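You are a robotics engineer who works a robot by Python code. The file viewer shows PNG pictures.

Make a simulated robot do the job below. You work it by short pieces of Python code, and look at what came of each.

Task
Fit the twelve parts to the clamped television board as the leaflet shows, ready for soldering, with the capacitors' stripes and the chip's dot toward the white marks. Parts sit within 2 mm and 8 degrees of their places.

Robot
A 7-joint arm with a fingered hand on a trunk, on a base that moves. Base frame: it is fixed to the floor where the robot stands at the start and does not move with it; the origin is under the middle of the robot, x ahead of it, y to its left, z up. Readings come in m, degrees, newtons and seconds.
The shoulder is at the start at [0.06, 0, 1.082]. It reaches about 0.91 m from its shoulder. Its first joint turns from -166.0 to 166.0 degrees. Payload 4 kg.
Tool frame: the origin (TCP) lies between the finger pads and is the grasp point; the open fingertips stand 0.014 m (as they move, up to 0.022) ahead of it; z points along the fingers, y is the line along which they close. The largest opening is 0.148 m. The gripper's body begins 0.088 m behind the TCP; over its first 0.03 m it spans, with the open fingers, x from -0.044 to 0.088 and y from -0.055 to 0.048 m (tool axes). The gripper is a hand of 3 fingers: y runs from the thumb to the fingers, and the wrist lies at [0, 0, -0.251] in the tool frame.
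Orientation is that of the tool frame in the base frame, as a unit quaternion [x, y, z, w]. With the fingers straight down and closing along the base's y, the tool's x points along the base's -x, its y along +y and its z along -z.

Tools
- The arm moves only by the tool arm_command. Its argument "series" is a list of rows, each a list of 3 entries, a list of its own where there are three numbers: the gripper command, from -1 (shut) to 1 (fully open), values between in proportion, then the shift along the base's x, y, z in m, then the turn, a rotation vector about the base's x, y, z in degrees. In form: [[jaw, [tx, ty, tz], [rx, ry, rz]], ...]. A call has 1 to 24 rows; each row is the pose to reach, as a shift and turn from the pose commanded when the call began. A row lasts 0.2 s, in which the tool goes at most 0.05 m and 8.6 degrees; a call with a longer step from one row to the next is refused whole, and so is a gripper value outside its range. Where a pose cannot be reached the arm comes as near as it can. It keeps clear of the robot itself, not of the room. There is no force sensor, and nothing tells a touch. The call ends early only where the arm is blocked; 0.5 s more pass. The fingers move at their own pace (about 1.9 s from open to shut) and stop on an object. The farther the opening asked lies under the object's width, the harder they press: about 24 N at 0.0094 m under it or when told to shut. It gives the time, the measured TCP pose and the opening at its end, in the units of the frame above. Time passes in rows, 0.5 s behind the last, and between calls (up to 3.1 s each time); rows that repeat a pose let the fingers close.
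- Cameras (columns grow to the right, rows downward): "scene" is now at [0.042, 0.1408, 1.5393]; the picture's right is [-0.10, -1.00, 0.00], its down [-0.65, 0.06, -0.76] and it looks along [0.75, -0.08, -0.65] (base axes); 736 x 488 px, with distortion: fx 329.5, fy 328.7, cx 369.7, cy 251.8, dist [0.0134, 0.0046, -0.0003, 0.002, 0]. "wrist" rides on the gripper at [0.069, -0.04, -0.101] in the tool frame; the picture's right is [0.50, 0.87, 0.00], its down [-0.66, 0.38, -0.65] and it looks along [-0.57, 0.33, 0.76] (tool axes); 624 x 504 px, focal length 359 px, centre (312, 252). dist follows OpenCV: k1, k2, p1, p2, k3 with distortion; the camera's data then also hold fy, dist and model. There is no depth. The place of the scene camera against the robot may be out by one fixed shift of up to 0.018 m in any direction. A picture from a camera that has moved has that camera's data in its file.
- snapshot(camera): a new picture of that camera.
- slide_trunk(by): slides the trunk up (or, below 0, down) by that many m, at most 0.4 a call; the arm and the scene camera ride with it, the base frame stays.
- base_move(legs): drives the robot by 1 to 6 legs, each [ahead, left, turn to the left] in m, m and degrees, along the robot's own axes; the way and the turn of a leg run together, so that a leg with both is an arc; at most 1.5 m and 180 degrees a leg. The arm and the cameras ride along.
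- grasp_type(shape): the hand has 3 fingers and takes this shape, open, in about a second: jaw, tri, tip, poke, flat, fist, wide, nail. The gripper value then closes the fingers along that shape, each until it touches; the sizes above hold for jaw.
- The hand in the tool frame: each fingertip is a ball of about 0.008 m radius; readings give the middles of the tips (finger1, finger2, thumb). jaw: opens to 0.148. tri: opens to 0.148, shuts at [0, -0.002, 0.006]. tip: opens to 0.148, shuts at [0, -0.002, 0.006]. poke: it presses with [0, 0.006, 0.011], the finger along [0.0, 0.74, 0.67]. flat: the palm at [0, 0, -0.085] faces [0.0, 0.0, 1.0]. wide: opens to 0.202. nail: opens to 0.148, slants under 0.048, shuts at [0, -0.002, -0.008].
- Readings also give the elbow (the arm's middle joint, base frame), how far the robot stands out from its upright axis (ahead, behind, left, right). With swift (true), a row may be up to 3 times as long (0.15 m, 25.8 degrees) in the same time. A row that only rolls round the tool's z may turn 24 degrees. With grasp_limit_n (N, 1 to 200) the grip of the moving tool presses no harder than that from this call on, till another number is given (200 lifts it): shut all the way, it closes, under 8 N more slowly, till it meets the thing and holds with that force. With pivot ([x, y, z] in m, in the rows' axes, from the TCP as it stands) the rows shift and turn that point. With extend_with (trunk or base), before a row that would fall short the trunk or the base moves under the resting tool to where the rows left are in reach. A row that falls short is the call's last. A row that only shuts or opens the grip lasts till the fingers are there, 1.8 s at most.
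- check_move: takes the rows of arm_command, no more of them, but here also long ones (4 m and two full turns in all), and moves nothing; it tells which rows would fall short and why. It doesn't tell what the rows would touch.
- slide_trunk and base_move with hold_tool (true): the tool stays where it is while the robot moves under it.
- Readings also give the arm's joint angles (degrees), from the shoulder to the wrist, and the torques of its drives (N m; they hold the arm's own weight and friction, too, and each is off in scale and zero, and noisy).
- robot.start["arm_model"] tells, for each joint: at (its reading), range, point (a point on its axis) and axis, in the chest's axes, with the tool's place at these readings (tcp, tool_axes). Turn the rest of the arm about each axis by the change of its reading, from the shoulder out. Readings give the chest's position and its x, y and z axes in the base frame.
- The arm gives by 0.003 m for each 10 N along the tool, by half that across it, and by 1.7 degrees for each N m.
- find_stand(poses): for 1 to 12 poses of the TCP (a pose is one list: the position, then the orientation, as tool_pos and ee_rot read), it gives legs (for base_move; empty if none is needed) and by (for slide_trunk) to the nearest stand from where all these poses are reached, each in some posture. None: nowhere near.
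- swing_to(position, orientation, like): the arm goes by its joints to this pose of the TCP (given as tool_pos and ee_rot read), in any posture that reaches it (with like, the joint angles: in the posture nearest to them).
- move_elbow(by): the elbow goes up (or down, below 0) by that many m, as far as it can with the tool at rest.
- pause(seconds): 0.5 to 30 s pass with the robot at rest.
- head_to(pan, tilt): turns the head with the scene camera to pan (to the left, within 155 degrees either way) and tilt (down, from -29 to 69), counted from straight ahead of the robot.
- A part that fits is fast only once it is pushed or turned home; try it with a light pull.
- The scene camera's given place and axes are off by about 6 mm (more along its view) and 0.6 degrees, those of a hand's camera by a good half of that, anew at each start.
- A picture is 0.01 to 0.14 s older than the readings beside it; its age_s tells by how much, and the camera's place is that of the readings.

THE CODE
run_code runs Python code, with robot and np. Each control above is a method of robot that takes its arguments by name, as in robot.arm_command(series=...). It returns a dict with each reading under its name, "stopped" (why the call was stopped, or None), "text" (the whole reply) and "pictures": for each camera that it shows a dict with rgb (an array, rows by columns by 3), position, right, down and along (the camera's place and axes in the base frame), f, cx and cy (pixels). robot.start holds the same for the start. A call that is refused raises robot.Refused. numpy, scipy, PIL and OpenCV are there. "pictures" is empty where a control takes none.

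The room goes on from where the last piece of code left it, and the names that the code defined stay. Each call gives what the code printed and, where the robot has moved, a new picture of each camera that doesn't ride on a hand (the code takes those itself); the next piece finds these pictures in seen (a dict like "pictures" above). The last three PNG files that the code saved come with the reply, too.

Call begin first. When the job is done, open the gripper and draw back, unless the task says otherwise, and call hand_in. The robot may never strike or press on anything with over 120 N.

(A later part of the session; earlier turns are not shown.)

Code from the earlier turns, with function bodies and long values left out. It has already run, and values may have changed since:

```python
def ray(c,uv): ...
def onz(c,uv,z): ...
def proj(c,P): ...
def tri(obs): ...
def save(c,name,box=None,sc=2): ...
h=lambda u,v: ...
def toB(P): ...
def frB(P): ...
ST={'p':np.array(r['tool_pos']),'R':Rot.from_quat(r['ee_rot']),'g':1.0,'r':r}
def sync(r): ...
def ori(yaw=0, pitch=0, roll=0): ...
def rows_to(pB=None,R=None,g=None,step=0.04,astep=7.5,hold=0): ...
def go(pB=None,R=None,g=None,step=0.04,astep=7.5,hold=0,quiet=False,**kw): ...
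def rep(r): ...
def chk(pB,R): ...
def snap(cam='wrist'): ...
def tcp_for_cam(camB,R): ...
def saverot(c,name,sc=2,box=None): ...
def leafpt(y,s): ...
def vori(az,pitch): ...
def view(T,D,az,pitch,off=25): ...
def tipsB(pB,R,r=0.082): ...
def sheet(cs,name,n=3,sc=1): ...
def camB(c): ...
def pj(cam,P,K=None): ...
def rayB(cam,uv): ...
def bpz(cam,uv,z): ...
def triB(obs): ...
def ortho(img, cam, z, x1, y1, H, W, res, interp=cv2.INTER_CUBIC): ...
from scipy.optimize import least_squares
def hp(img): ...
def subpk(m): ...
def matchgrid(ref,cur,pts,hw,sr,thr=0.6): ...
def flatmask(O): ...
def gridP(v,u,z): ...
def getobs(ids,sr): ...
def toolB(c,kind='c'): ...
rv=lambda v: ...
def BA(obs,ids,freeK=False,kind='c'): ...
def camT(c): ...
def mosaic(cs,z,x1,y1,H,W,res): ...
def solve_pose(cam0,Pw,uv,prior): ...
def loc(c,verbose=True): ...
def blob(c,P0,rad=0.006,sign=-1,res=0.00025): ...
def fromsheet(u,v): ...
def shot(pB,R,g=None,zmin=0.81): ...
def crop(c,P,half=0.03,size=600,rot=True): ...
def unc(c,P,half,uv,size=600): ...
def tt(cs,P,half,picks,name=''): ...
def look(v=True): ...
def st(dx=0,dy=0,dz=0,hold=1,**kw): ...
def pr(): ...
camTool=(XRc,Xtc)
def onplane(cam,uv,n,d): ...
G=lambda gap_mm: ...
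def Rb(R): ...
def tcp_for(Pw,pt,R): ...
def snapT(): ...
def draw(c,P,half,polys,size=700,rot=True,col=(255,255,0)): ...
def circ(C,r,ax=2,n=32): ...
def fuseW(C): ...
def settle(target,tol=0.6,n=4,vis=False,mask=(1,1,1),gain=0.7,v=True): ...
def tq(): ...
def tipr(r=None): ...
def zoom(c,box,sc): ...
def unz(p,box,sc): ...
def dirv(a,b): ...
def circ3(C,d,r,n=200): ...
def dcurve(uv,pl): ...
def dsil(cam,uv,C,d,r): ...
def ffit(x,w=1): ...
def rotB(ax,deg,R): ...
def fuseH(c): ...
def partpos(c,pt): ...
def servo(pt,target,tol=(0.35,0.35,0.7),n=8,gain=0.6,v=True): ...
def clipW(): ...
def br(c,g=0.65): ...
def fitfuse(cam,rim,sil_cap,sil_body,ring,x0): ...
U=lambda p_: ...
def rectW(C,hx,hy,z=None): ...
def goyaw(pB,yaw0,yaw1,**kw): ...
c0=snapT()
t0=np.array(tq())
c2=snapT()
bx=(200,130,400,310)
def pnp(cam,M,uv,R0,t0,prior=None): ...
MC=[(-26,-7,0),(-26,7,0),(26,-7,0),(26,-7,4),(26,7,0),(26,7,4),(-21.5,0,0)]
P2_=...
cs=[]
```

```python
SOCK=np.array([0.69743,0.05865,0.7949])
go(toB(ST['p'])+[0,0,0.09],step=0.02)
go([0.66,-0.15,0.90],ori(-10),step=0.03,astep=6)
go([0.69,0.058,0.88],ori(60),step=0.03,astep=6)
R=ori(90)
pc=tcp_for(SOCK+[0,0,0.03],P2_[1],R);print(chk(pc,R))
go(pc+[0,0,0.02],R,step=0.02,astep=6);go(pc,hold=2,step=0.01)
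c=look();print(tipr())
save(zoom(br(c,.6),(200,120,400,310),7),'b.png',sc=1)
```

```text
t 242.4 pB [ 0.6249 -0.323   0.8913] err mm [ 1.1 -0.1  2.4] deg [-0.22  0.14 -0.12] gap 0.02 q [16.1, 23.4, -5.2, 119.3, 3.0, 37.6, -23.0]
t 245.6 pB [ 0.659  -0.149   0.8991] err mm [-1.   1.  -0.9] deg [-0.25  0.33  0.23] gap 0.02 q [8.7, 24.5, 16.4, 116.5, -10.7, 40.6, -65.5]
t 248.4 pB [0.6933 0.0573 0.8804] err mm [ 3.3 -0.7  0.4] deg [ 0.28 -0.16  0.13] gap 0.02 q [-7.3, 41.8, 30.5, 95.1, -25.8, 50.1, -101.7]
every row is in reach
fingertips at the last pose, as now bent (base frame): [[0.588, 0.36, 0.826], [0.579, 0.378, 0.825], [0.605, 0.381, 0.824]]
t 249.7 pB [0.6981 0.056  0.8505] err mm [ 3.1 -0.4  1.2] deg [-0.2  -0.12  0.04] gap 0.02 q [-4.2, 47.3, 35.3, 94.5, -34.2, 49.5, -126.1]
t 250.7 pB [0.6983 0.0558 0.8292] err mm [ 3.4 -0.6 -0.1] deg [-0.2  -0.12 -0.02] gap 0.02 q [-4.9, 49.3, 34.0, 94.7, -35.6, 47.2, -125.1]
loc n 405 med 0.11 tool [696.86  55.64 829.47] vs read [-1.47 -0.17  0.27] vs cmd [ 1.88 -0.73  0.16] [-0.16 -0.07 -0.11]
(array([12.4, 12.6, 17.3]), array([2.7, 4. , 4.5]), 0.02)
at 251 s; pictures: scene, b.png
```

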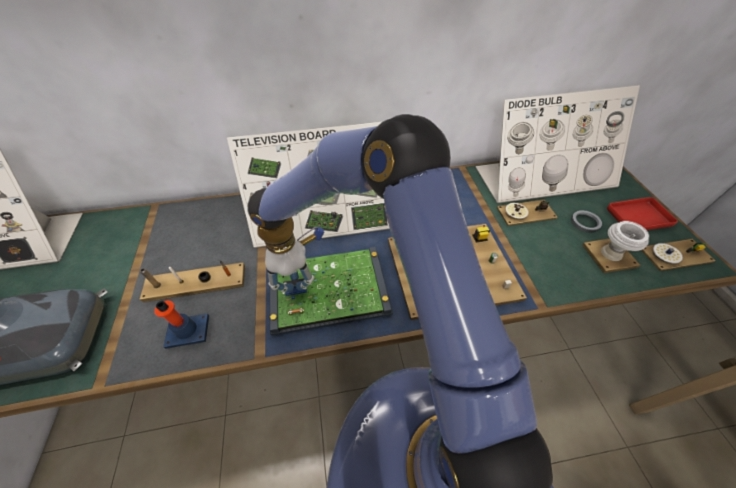

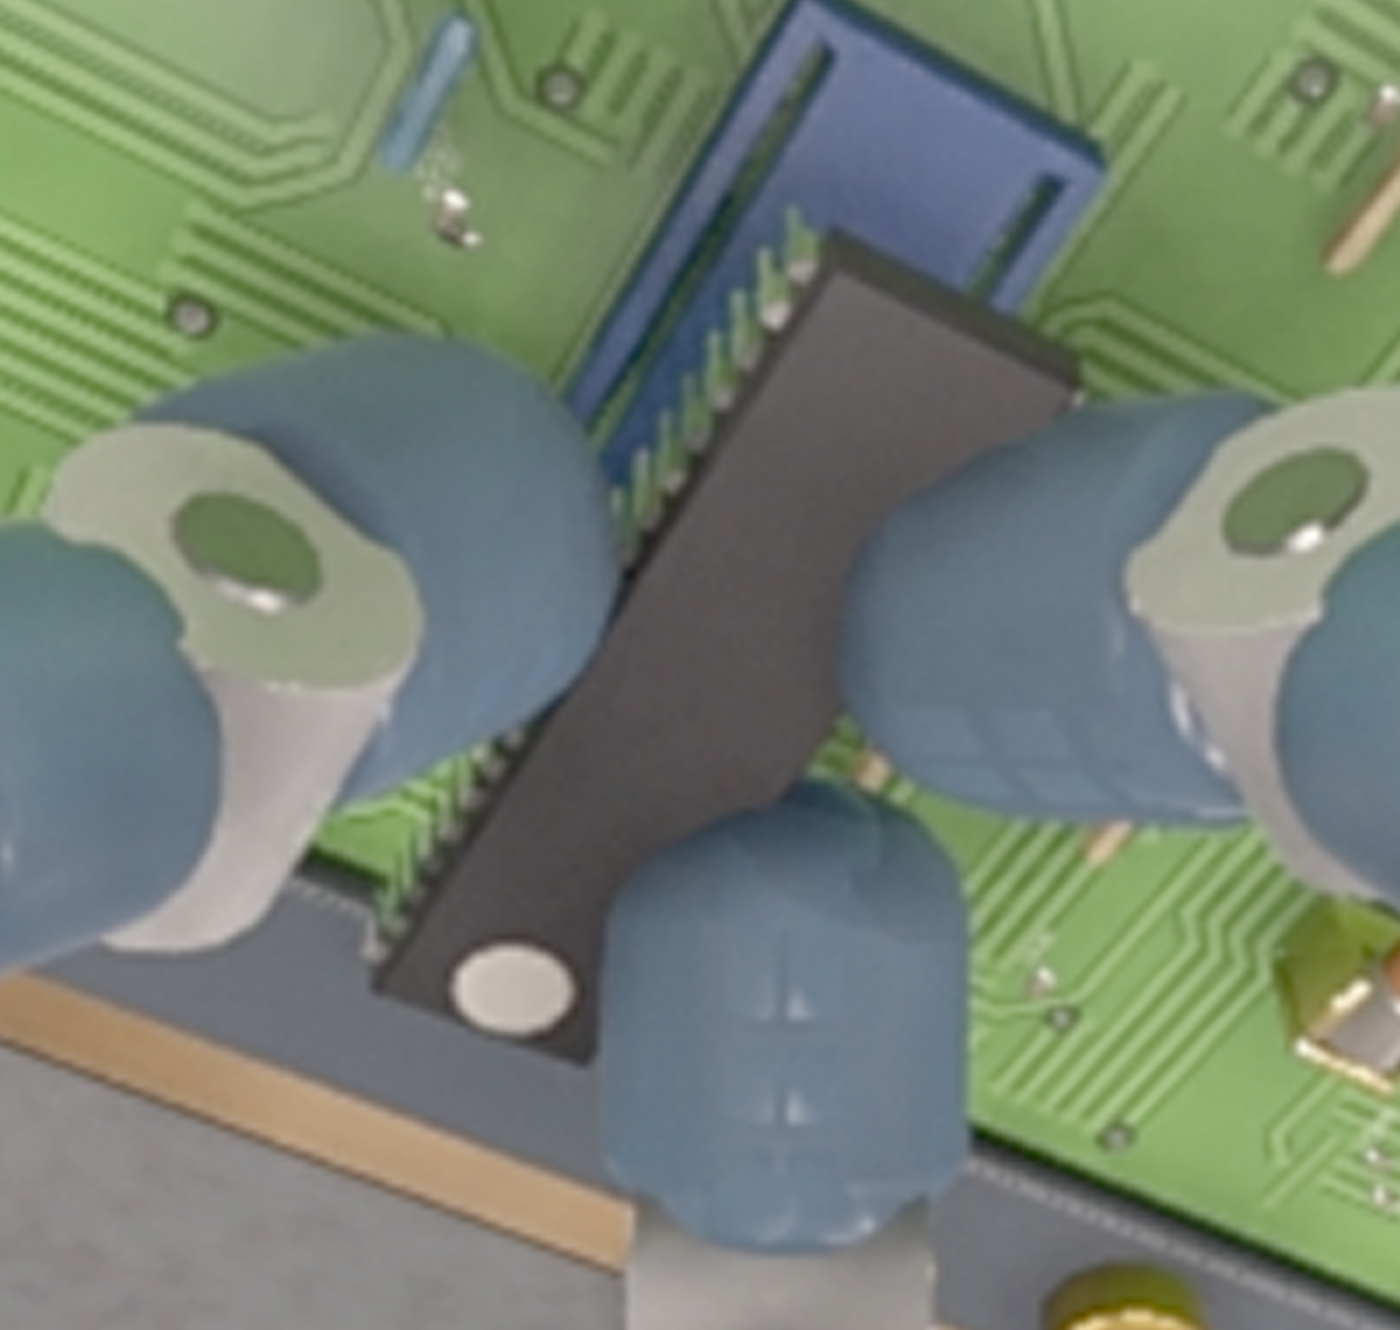

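```python
bx=(200,120,400,310)
uvc=unz([(378,993),(588,1066),(833,265),(832,226),(1074,391),(1081,356),(513,989),(790,207),(764,247),(738,289),(713,332),(640,452)],bx,7)
def cm(x): 
    return np.array([(-26,-7,0),(-26,7,0),(26,-7,0),(26,-7,x[6]),(26,7,0),(26,7,x[6]),(x[8],0,0)]+[(24.13-2.54*k,-7.62,x[7]) for k in (0,1,2,3,6)])
def f(x): return np.r_[(pj(camTool,(cm(x)@rv(x[:3]).T+x[3:6])/1000)-uvc).ravel(),(x[6]-4)*.3,(x[8]+21.5)*.3]
s=least_squares(f,[0,0,0,-2,-2,5,4,8,-21.5]);x=s.x;print(np.degrees(x[:3]),x[3:],s.fun.round(1),np.sqrt(np.diag(np.linalg.inv(s.jac.T@s.jac)))*0.3)
CR_,Ct_=rv(x[:3]),x[3:6]/1000;zt=x[7]
```

```text
[ 3.9544 -0.1984 -0.1189] [ -2.3874  -2.0769   5.2413   3.2667   8.218  -22.1688] [-0.7 -0.1  0.4  0.2 -0.1 -0.2 -0.6  0.6  1.4 -0.2 -1.  -0.2 -0.1 -0.1 -0.   0.1 -0.   0.4  0.1  0.3  0.2 -0.1  0.5 -0.7 -0.2 -0.2] [0.0084 0.007  0.0027 0.2464 0.1433 0.4341 0.1861 0.1665 0.1815]
at 251 s; pictures: none, as the robot has not moved
```

```python
PIN=CR_@np.array([0,-0.00762,zt/1000])+Ct_+np.array([0,0.00762,0])
def chipH(c):
    R_,t_=c['tool'];T=lambda M:(np.array(M)/1000@CR_.T+Ct_)@R_.T+t_
    return [T([(-26,-7,0),(-26,7,0),(26,7,0),(26,-7,0),(-26,-7,0)])]+[T([(24.13-2.54*k,-7.62,zt)]) for k in (0,3,6,15,19)]
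def yawerr(c,Rp,ax=0,want=90):
    d=c['tool'][0]@Rp[:,ax];return (np.degrees(np.arctan2(d[1],d[0]))-want+90)%180-90
print(yawerr(c,CR_))
go(tcp_for(SOCK+[-0.002,0.0007,0.008],PIN,R),step=0.01,hold=1)
c=servo(PIN,SOCK+[0,0,0.005],tol=(.4,.4,1));print(yawerr(c,CR_))
st(0,0,-3)
c=servo(PIN,SOCK+[0,0,0.0015],tol=(.25,.35,.6),n=10);print(yawerr(c,CR_));t0=np.array(tq())
sheet([draw(br(c),SOCK,0.035,chipH(c),900),draw(br(c),SOCK,0.035,[],900)],'b.png',n=2)
```

```text
0.012896695752488085
t 251.5 pB [0.6953 0.0565 0.8158] err mm [ 2.5 -0.4 -0. ] deg [-0.26 -0.02 -0.27] gap 0.02 q [-5.6, 50.6, 33.1, 95.0, -36.4, 45.7, -124.3]
servo 6 err [-0.21 -0.27 -0.66] ok True tq [0.46, -12.56, 3.97, -4.43, -0.09, -0.01, 0.03] gap 0.02
-0.01701207610443589
servo 1 err [-0.16  0.04  0.17] ok True tq [0.31, -12.33, 3.76, -4.72, -0.15, -0.08, 0.06] gap 0.02
-0.006895696834590126
at 256 s; pictures: scene, b.png
```

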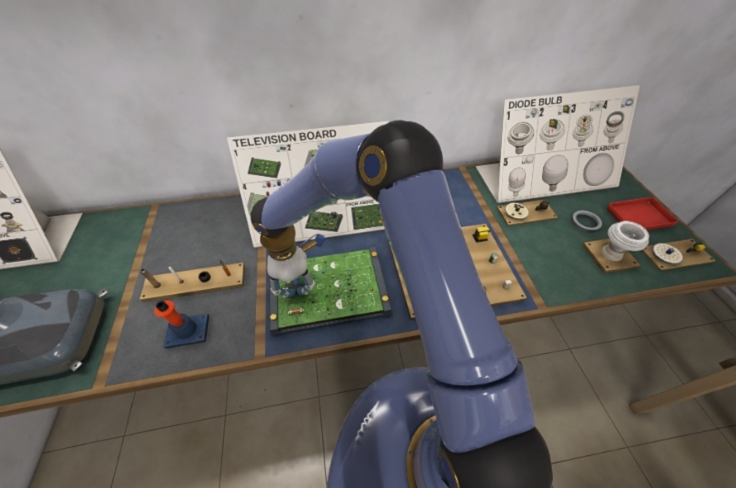

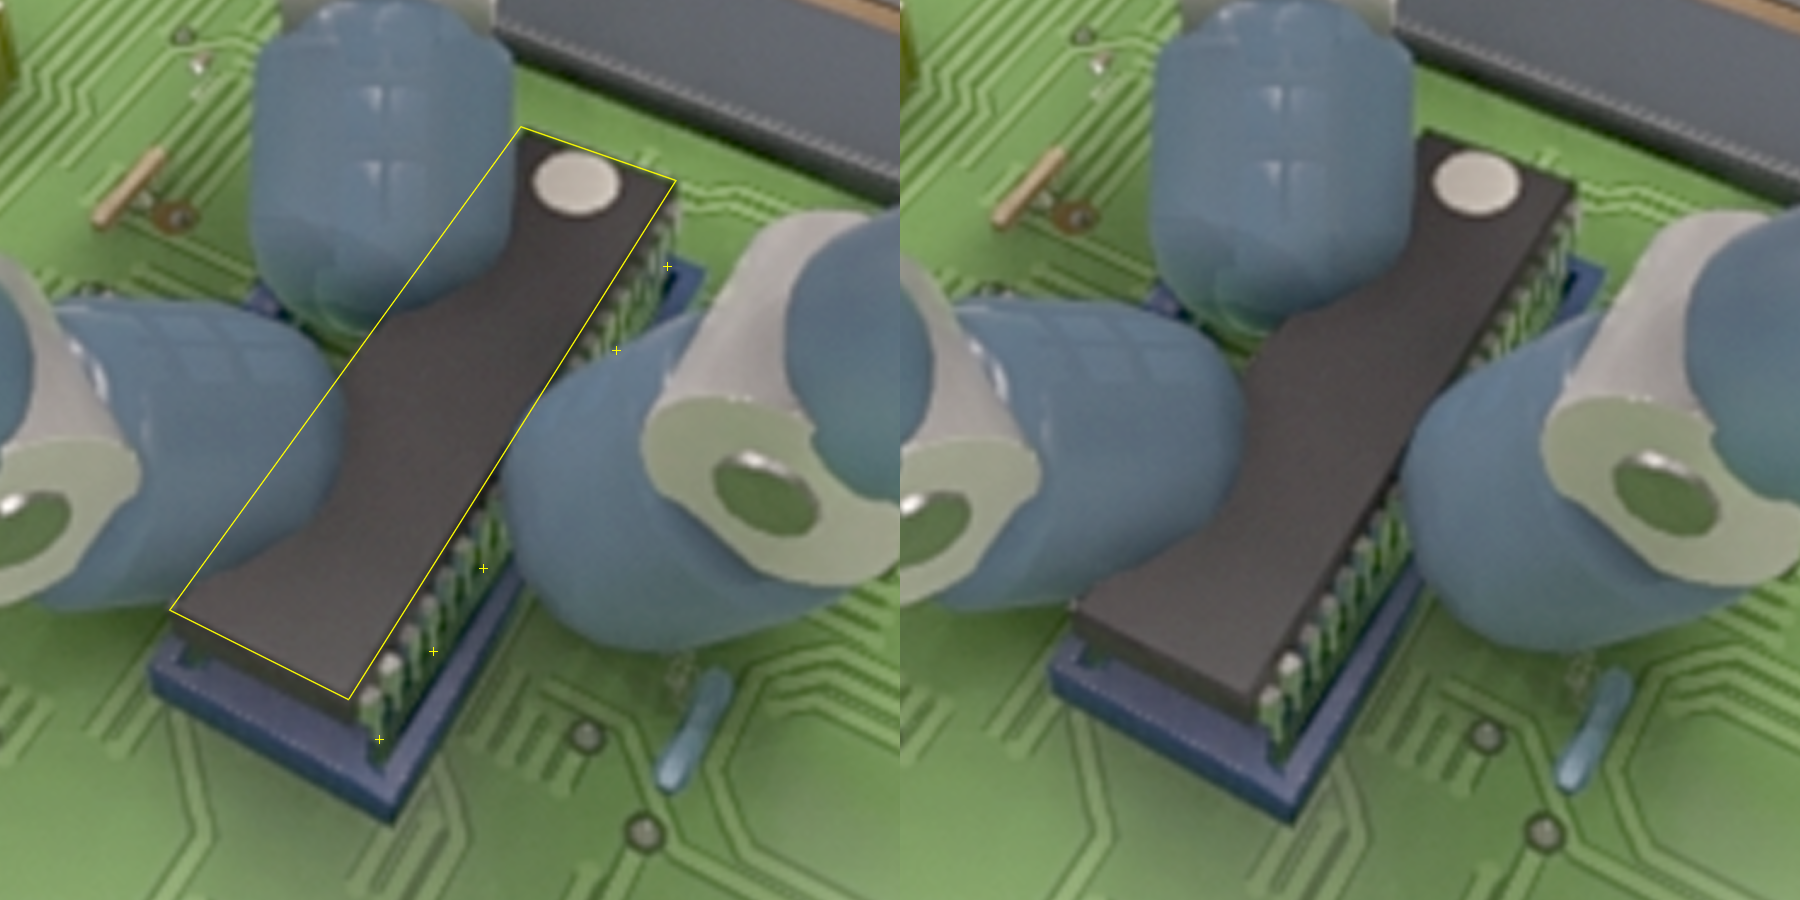

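```python
a=[]
def stepdown(pt,target,dz,lat=0.5):
    c=look(False);e=(np.array(target)-partpos(c,pt))*1000
    st(np.clip(e[0]*lat,-.5,.5),np.clip(e[1]*lat,-.5,.5),dz)
    c=look(False);print('part',((partpos(c,pt)-target)*1000).round(2),'lag',((c['tool'][1]-toB(ST['p']))*1000).round(1),'dq',(np.array(tq())-t0).round(1)[:6],tipr());return c
for k in range(4): a.append(stepdown(PIN,SOCK,-1.1))
sheet([draw(br(c),SOCK,0.035,chipH(c),800) for c in a],'b.png',n=2)
```

```text
part [-0.01  0.28  0.  ] lag [ 0.9  0.4 -0.4] dq [ 0.3 -0.6  0.2  0.3  0.1  0.1] (array([12.4, 12.6, 17.3]), array([2.7, 4. , 4.5]), 0.02)
part [-0.06  0.44 -0.61] lag [0.9 0.7 0.1] dq [ 0.4 -0.   0.   0.7  0.1  0.1] (array([12.4, 12.5, 17.3]), array([2.7, 3.3, 4.5]), 0.02)
part [-0.18  0.12 -0.68] lag [0.7 0.5 1.1] dq [ 0.8  0.5 -0.7  1.2 -0.   0.4] (array([12.4, 12.5, 17.3]), array([2.7, 3.3, 4.5]), 0.0201)
part [-0.33 -0.1  -1.03] lag [0.5 0.4 1.8] dq [ 0.8  2.2 -1.5  1.8 -0.1  0.3] (array([12.4, 12.5, 17.3]), array([2.7, 3.3, 4.5]), 0.0202)
at 258 s; pictures: scene, b.png
```

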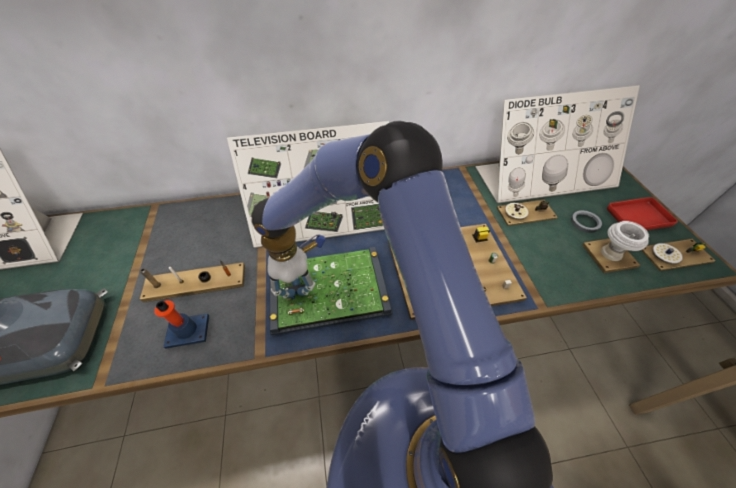

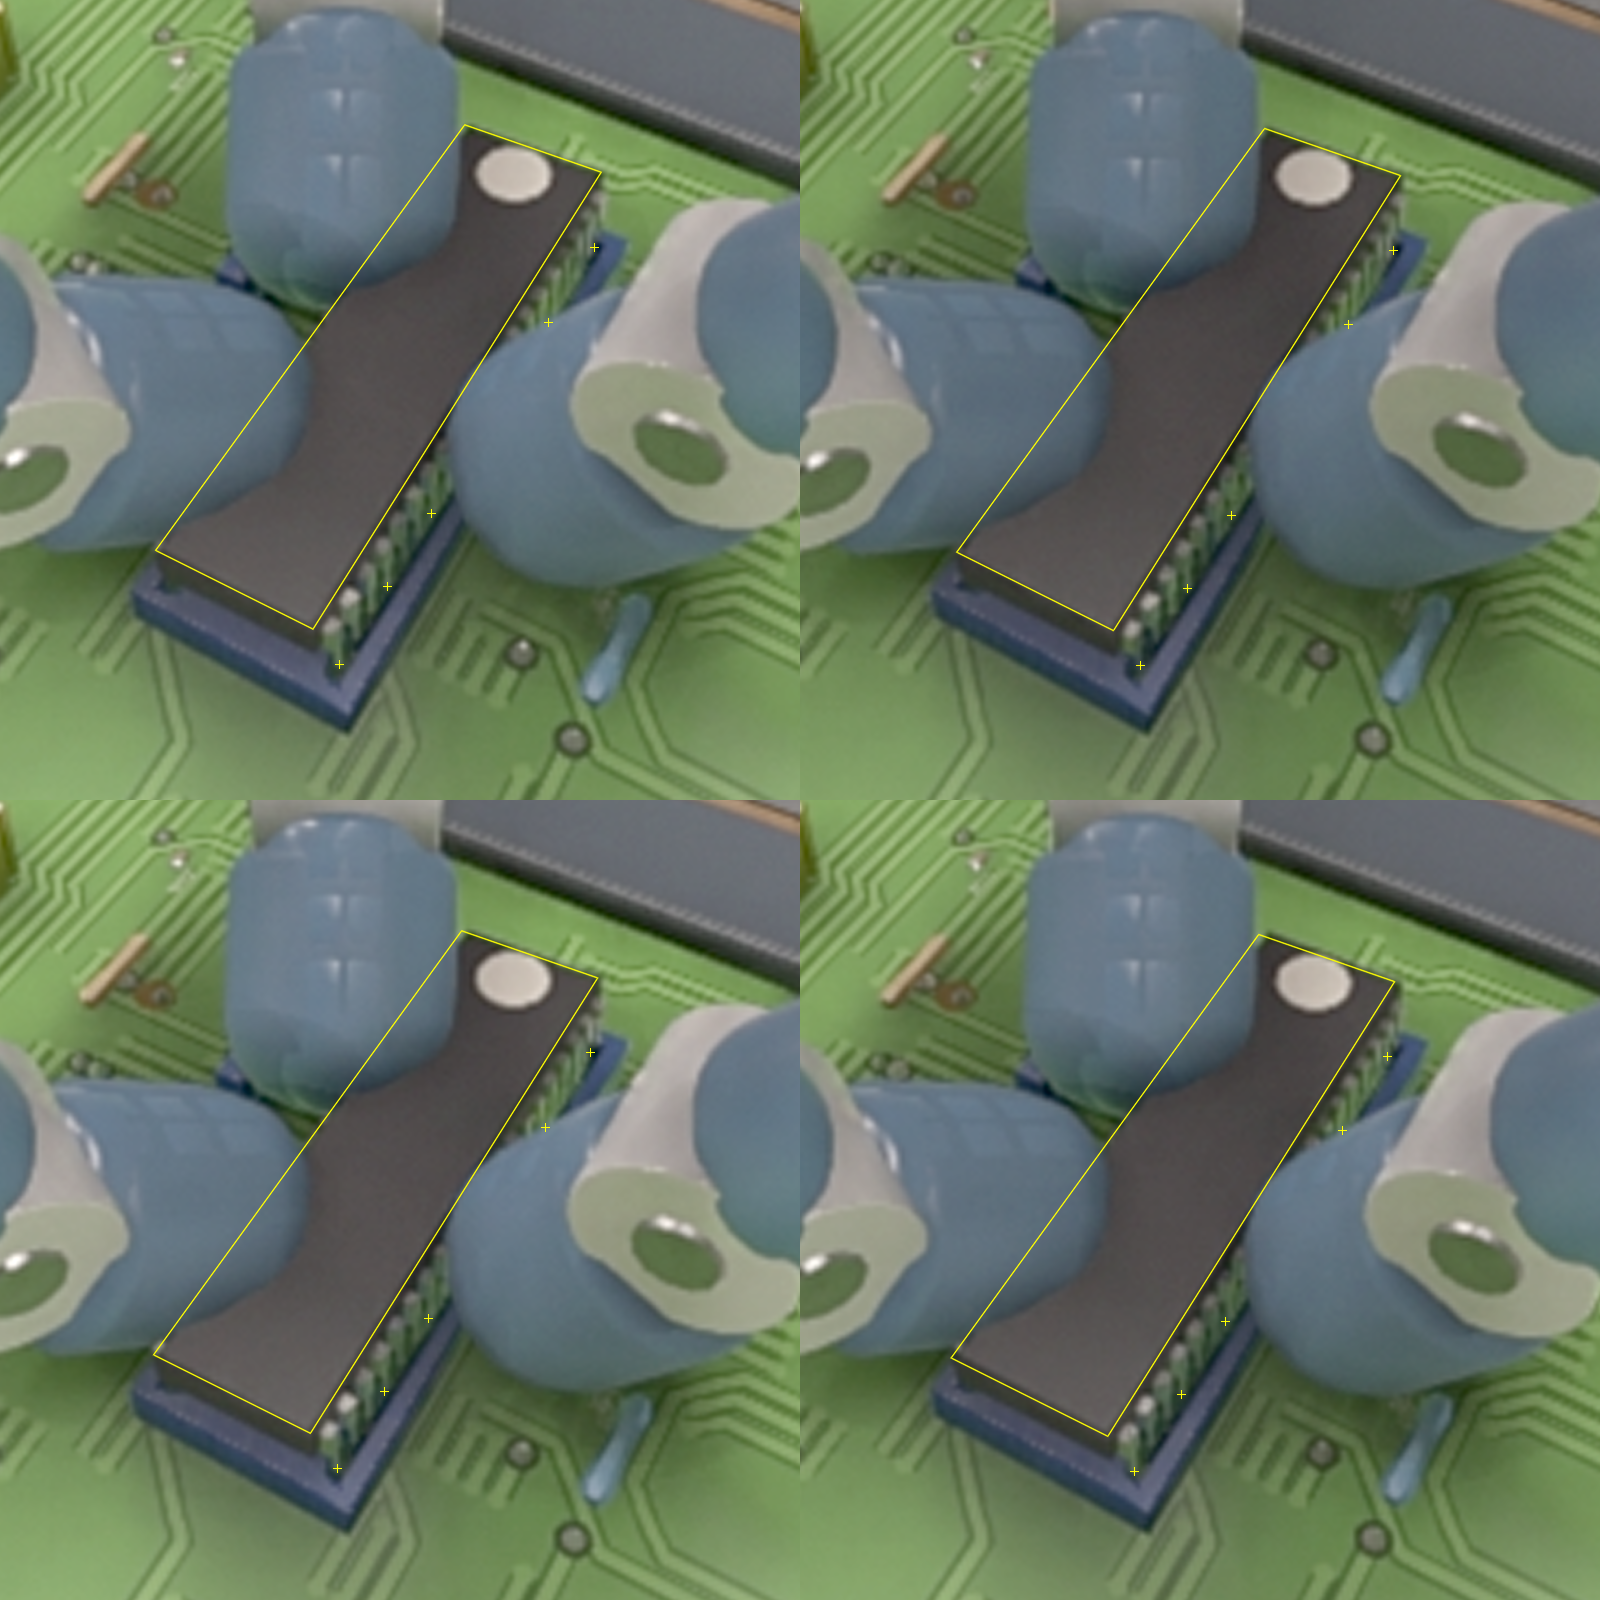

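```python
st(0,0,1.2)
go(g=G(32),hold=5,quiet=True);c1=look();print(tipr(),np.array(tq())-t0)
go(g=G(42),hold=2,quiet=True)
st(0,0,6);st(0,0,12);c2=look()
def chipW(dz): return [rectW(SOCK+[0,0,dz],.007,.026)]
sheet([draw(br(c),SOCK,0.035,chipW(0.0075),900) for c in (c1,c2)],'b.png',n=2)
```

```text
loc n 358 med 0.12 tool [695.17  56.2  809.75] vs read [-1.74 -0.36 -0.85] vs cmd [1.18 0.44 3.61] [-0.06 -0.14 -0.14]
(array([24.1, 25.3, 24.1]), array([5.8, 6.3, 6.4]), 0.0325) [ 0.07  3.52 -1.21  3.01  0.28  0.38 -0.04]
loc n 390 med 0.12 tool [695.59  56.45 824.85] vs read [-0.38 -0.49  0.55] vs cmd [1.61 0.68 0.7 ] [-0.15 -0.14 -0.09]
at 264 s; pictures: scene, b.png
```

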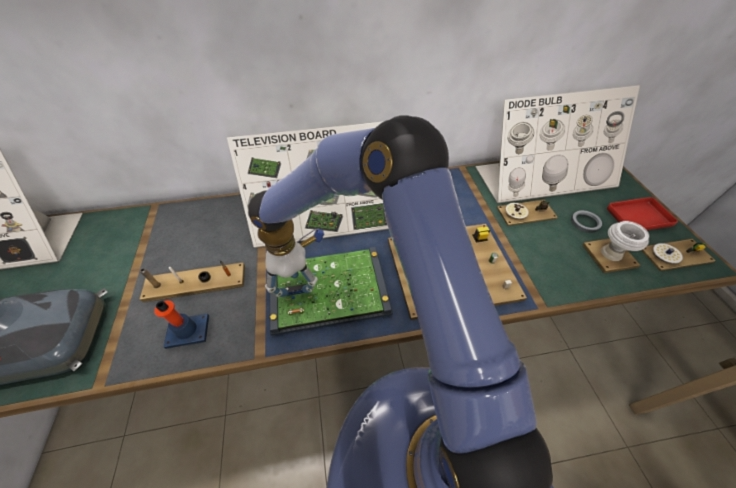

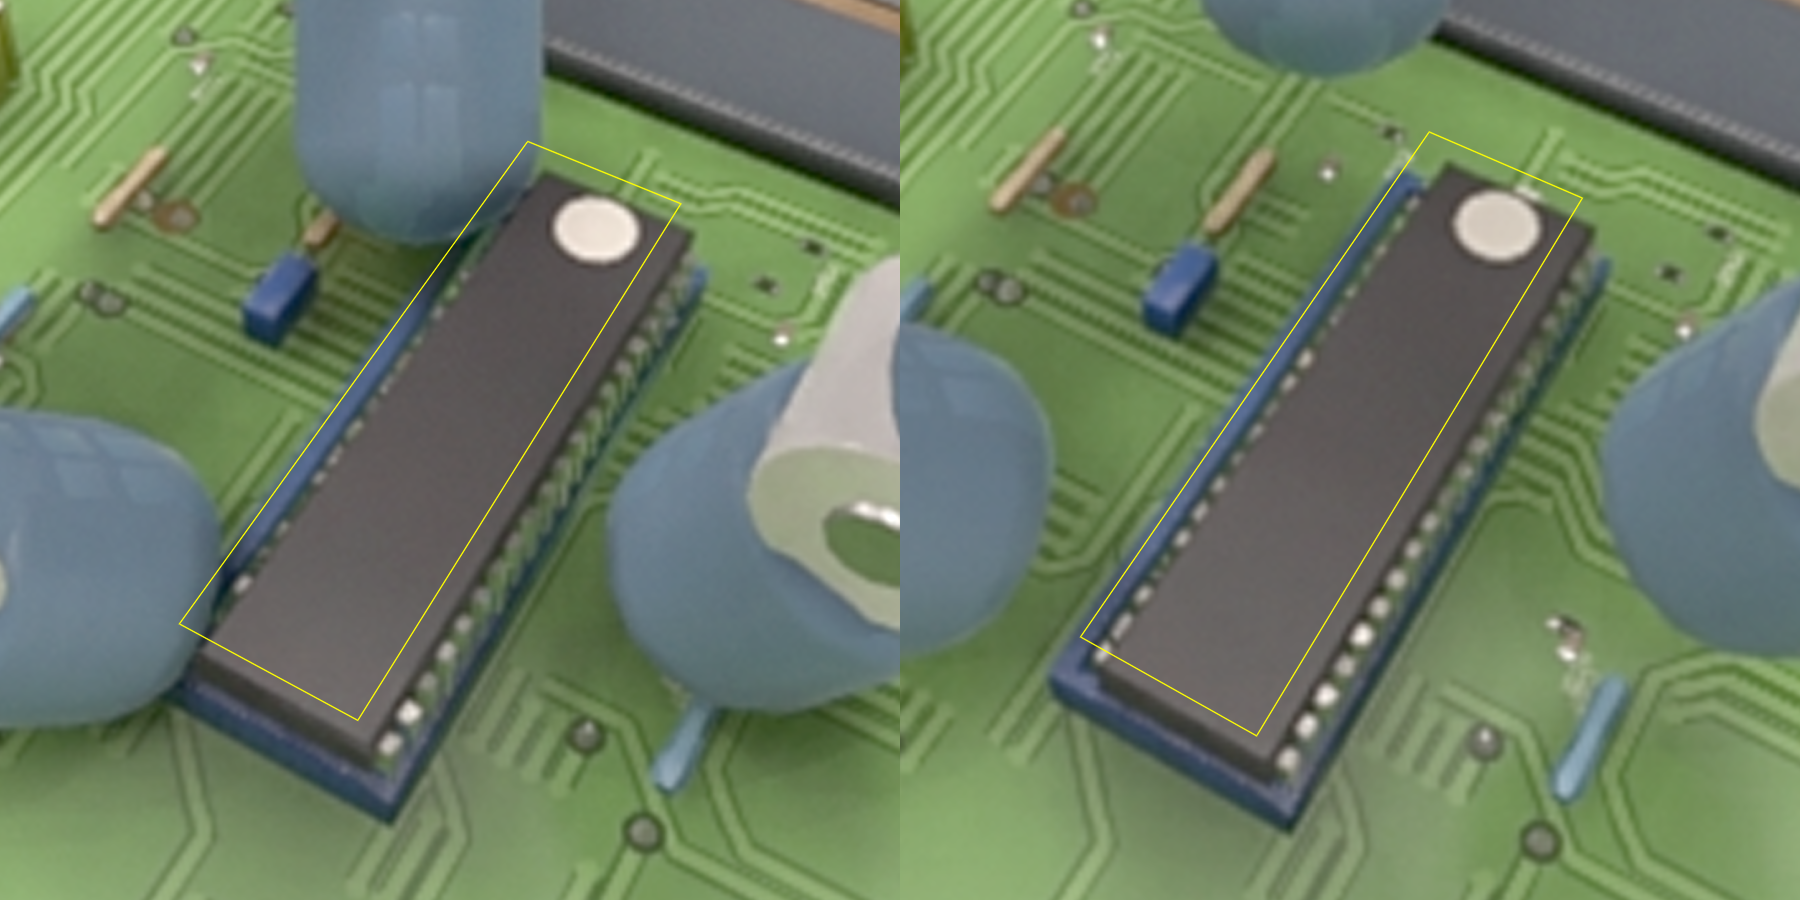

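```python
def press(P,ztop,maxlag=7.0,shut=True,step=1.5):
    global t0
    tg=np.array([P[0],P[1],ztop+0.015+0.004])
    if shut: go(g=-1,hold=6,quiet=True,grasp_limit_n=200)
    off=toB(ST['p'])-look(False)['tool'][1]
    go(tg+off+[0,0,0.003],step=0.01,hold=1,quiet=True);c=servo(np.zeros(3),tg,tol=(.8,.8,1),n=4);t0=np.array(tq())
    lag0=(c['tool'][1]-toB(ST['p']))[2]*1000
    st(0,0,-2)
    for k in range(16):
        st(0,0,-step);c=look(False);lag=(c['tool'][1]-toB(ST['p']))[2]*1000-lag0
        print('tipz',round(c['tool'][1][2]*1000-15,2),'xy',((c['tool'][1]-tg)[:2]*1000).round(1),'lag',round(lag,1),'dq2',round(tq()[1]-t0[1],1),c['ok'])
        if lag>maxlag: break
    go(toB(ST['p'])+[0,0,lag/1000+0.012],step=0.008,quiet=True)
    return c
st(0,0,5)
c=press(SOCK,0.800,maxlag=8)
```

```text
servo 1 err [ 0.39 -0.3   0.41] ok True tq [0.83, -12.76, 4.02, -4.28, -0.07, -0.03, 0.02] gap 0.0
tipz 802.39 xy [-0.7 -0. ] lag 1.5 dq2 0.9 True
tipz 802.11 xy [-1.3 -0.2] lag 2.7 dq2 2.9 True
tipz 802.0 xy [-1.1  0. ] lag 4.1 dq2 3.6 True
tipz 801.93 xy [-1.1 -0. ] lag 5.5 dq2 6.2 True
tipz 801.86 xy [-0.9 -0. ] lag 7.0 dq2 6.2 True
tipz 801.78 xy [-0.9  0. ] lag 8.4 dq2 8.6 True
at 273 s; pictures: scene
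```

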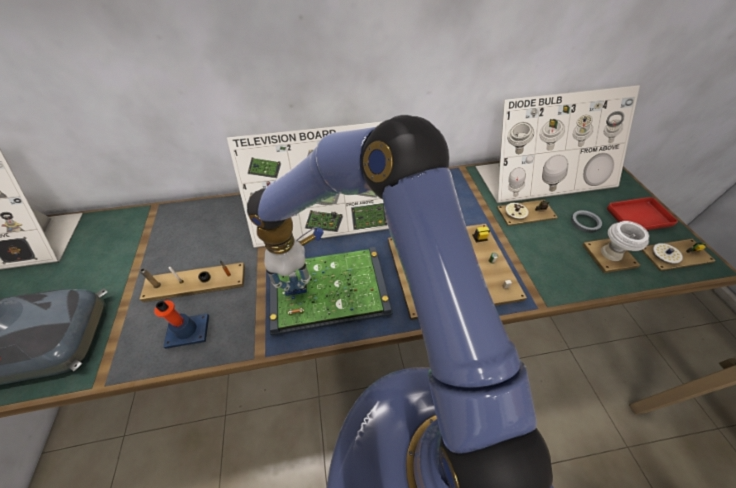

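```python
go([0.69,0.058,0.88],ori(60),g=G(80),hold=2)
a=[]
for T,D,az,pi in [([0.697,0.058,0.797],.165,85,12),([0.697,0.058,0.797],.175,0,30),([0.697,0.058,0.797],.175,0,-15)]:
    pB,R=view(T,D,az,pi);print(tipsB(pB,R,.048)[:,2]);go(pB,R,hold=2);a.append(look())
sheet([draw(br(c,.7),SOCK,0.033,chipW(0.0075),900) for c in a],'b.png',n=2)
```

```text
t 274.4 pB [0.6907 0.0599 0.8806] err mm [0.7 1.9 0.6] deg [ 0.14 -0.08 -0.19] gap 0.0798 q [-7.6, 41.7, 30.6, 95.2, -26.1, 50.2, -100.9]
[0.8357 0.8507 0.8357]
t 275.4 pB [0.6954 0.0589 0.8459] err mm [-1.4  1.2 -0.7] deg [-0.12  0.01  0.14] gap 0.0799 q [1.3, 44.7, 33.9, 101.3, -22.1, 35.4, -104.4]
loc n 327 med 0.12 tool [696.58  58.45 845.31] vs read [ 1.14 -0.46 -0.59] vs cmd [-0.26  0.72 -1.25] [-0.15  0.02  0.17]
[0.8326 0.8686 0.8326]
t 278.4 pB [0.674  0.058  0.8497] err mm [ 0.8 -0.1 -0.1] deg [ 0.18 -0.16  0.19] gap 0.0799 q [-69.9, 38.1, -35.5, 123.0, 9.4, 2.2, -24.4]
loc n 401 med 0.12 tool [674.14  58.74 850.28] vs read [0.15 0.7  0.58] vs cmd [0.92 0.6  0.5 ] [-0.01 -0.    0.05]
[0.8516 0.8329 0.8516]
t 280.3 pB [0.7194 0.059  0.8521] err mm [1.9 0.9 1. ] deg [-0.1   0.13 -0.13] gap 0.08 q [-30.8, 54.4, -10.7, 71.2, 15.6, 69.7, -43.6]
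loc n 661 med 0.1 tool [718.99  58.25 851.29] vs read [-0.42 -0.76 -0.81] vs cmd [1.48 0.11 0.15] [-0.04  0.06 -0.08]
at 280 s; pictures: scene, b.png
```

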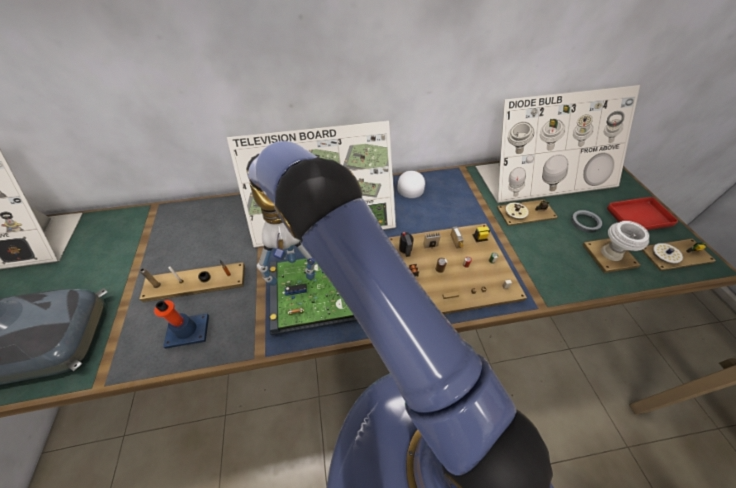

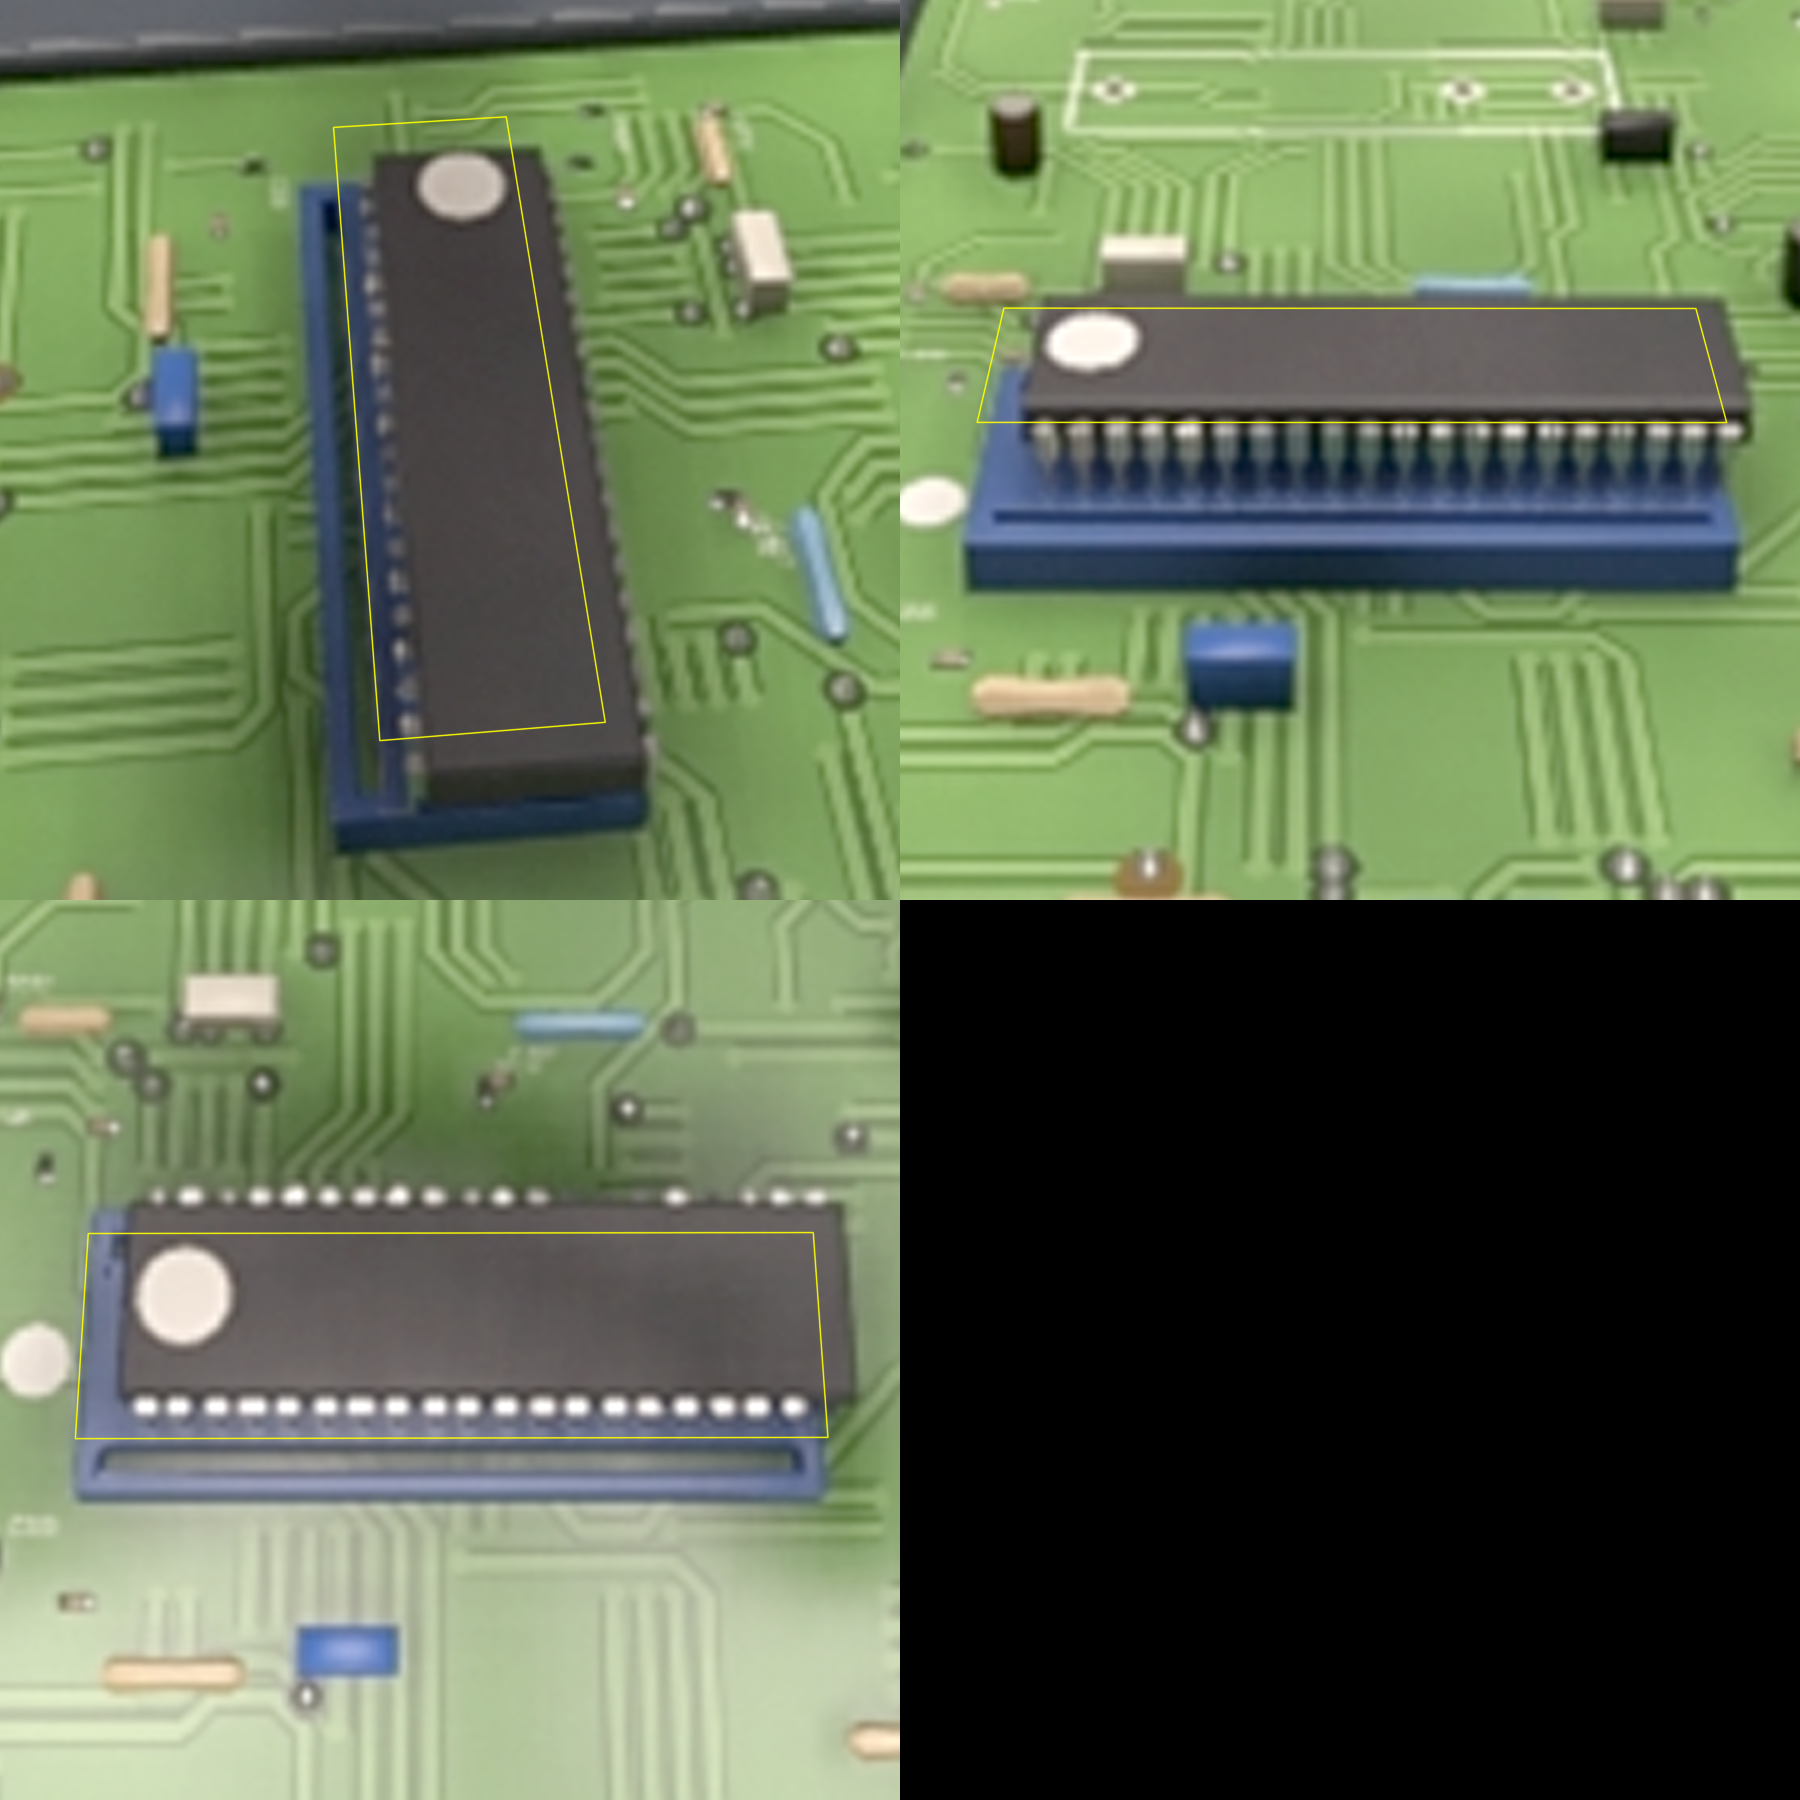

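```python
def tt2(cs,P,half,picks,size,name=''):
    X,e=triB([unc(c,P,half,w,size) for c,w in zip(cs,picks) if w is not None]);print(name,(X*1000).round(2),np.abs(e).max());return X
q1=tt2(a,SOCK,.033,[(375,156),(1026,408),(119,1396)],900,'near L')
q2=tt2(a,SOCK,.033,[(540,147),(1042,296),(131,1202)],900,'far L')
q3=tt2(a,SOCK,.033,[(426,770),(1752,408),(858,1396)],900,'near R')
q4=tt2(a,SOCK,.033,[(646,752),(1720,296),(843,1202)],900,'far R')
qd=tt2(a,SOCK,.033,[(462,186),(1093,341),(184,1296)],900,'dot')
CH=(q1+q2+q3+q4)/4;print((CH-SOCK)*1000,(qd-CH)*1000)
go([0.70,0.056,0.86],vori(45,0),g=-1,hold=4)
go([CH[0],CH[1],0.84],vori(90,0),hold=2)
tg=np.array([CH[0]-0.0005,CH[1],0.8215])
go(tg+[-0.001,0,0.003],step=0.008,hold=1);c=servo(np.zeros(3),tg,tol=(.6,.6,.8),n=4);t0=np.array(tq());lag0=(c['tool'][1]-toB(ST['p']))*1000;print(lag0)
save(draw(br(c,.7),SOCK,0.04,[rectW(CH,.007,.026),rectW(SOCK,.007,.026,CH[2])],1000),'b.png',sc=1)
```

```text
near L [693.45  81.81 801.51] 0.4
far L [706.85  81.87 801.71] 0.4
near R [693.09  30.43 801.94] 0.9
far R [706.6   30.43 802.2 ] 0.5
dot [700.08  77.52 802.38] 0.2
[ 2.5696 -2.5151  6.9406] [ 0.0842 21.3847  0.538 ]
t 282.9 pB [0.6999 0.0574 0.8611] err mm [-0.1  1.4  1.1] deg [ 0.13  0.1  -0.04] gap 0.0 q [-31.7, 40.8, -4.5, 93.8, 4.2, 45.5, -79.4]
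t 284.8 pB [0.7008 0.0564 0.8385] err mm [ 0.8  0.2 -1.5] deg [-0.21  0.3  -0.03] gap 0.0 q [-23.3, 43.6, 7.3, 93.6, -7.4, 43.6, -115.9]
t 285.8 pB [0.6997 0.0558 0.8239] err mm [ 1.2 -0.3 -0.6] deg [-0.06  0.22 -0.19] gap 0.0 q [-23.4, 45.2, 7.1, 93.9, -7.7, 41.6, -115.4]
servo 3 err [-0.08  0.22  0.47] ok True tq [0.56, -12.92, 1.35, -5.0, -0.05, 0.04, 0.02] gap 0.0
[ 0.7305 -0.4801 -0.0544]
at 288 s; pictures: scene, b.png
```

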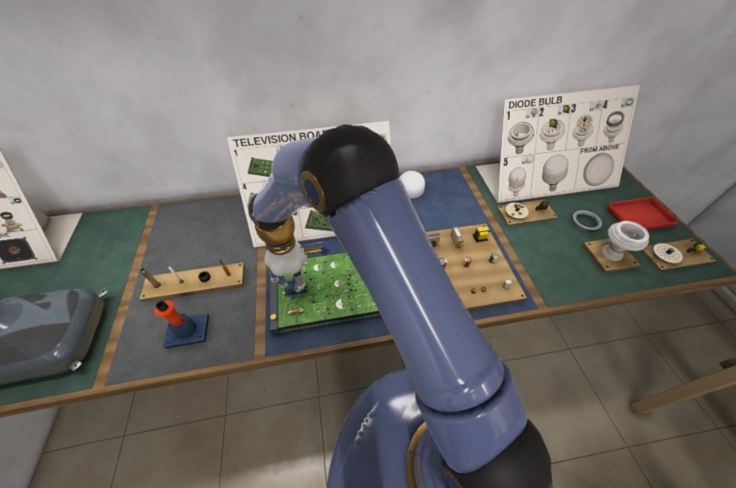

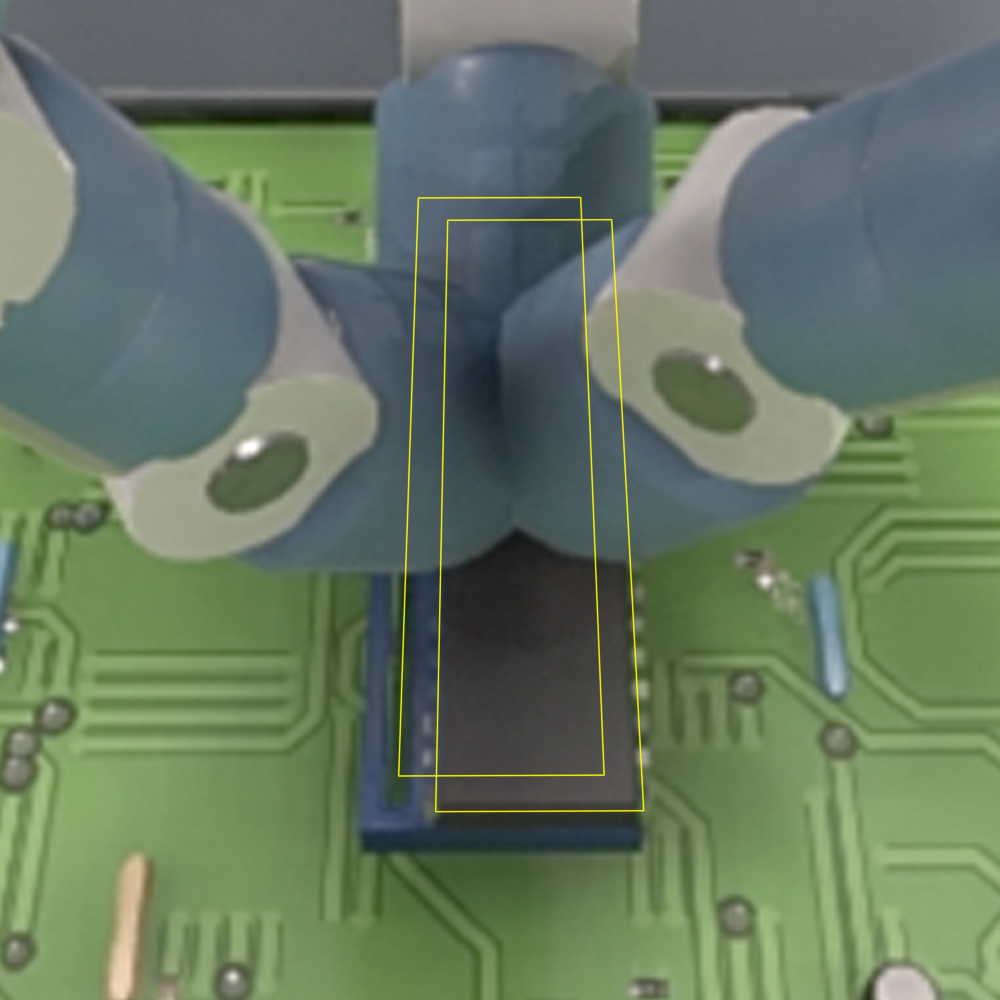

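```python
def stat(v=True):
    c=look(False);lag=(c['tool'][1]-toB(ST['p']))*1000-lag0
    if v: print('tool-SOCK',((c['tool'][1]-SOCK)*1000).round(2),'tipz',round(c['tool'][1][2]*1000-15,2),'lag',lag.round(1),'dq',(np.array(tq())-t0).round(1)[:6])
    c['lag']=lag;return c
def chipO(c): return draw(br(c,.6),SOCK+[0,-0.018,0.003],0.018,[rectW(SOCK,.00675,.0257,0.8021)],600)
st(0,0,-3)
for k in range(5):
    st(0,0,-1);c=stat()
    if c['lag'][2]>1.0: break
a=[c]
for d_ in [(-.6,.9),(-.5,.9),(-.4,.7)]:
    st(*d_,0);a.append(stat())
sheet([chipO(c) for c in a],'b.png',n=4,sc=.8)
```

```text
tool-SOCK [ 2.05 -3.01 22.86] tipz 802.76 lag [ 0.1 -0.7 -0.2] dq [-0.  -0.2 -0.   0.2 -0.   0.1]
tool-SOCK [ 2.4  -1.92 22.62] tipz 802.52 lag [0.4 0.4 0.5] dq [-0.1  1.1  0.2  0.7  0.1 -0. ]
tool-SOCK [ 2.72 -1.9  22.33] tipz 802.23 lag [0.7 0.4 1.3] dq [-0.2  2.5  0.3  1.2  0.1 -0.2]
tool-SOCK [ 2.49 -1.83 22.28] tipz 802.18 lag [ 1.1 -0.4  1.2] dq [-0.7  2.1  0.5  2.   0.3  0.2]
tool-SOCK [ 2.08 -0.8  22.41] tipz 802.31 lag [ 1.2 -0.3  1.3] dq [-0.7  1.7  0.6  1.   0.3  0. ]
tool-SOCK [ 1.    0.27 22.36] tipz 802.26 lag [0.5 0.1 1.3] dq [-1.   2.3  0.8  1.7  0.4  0.1]
at 291 s; pictures: scene, b.png
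```

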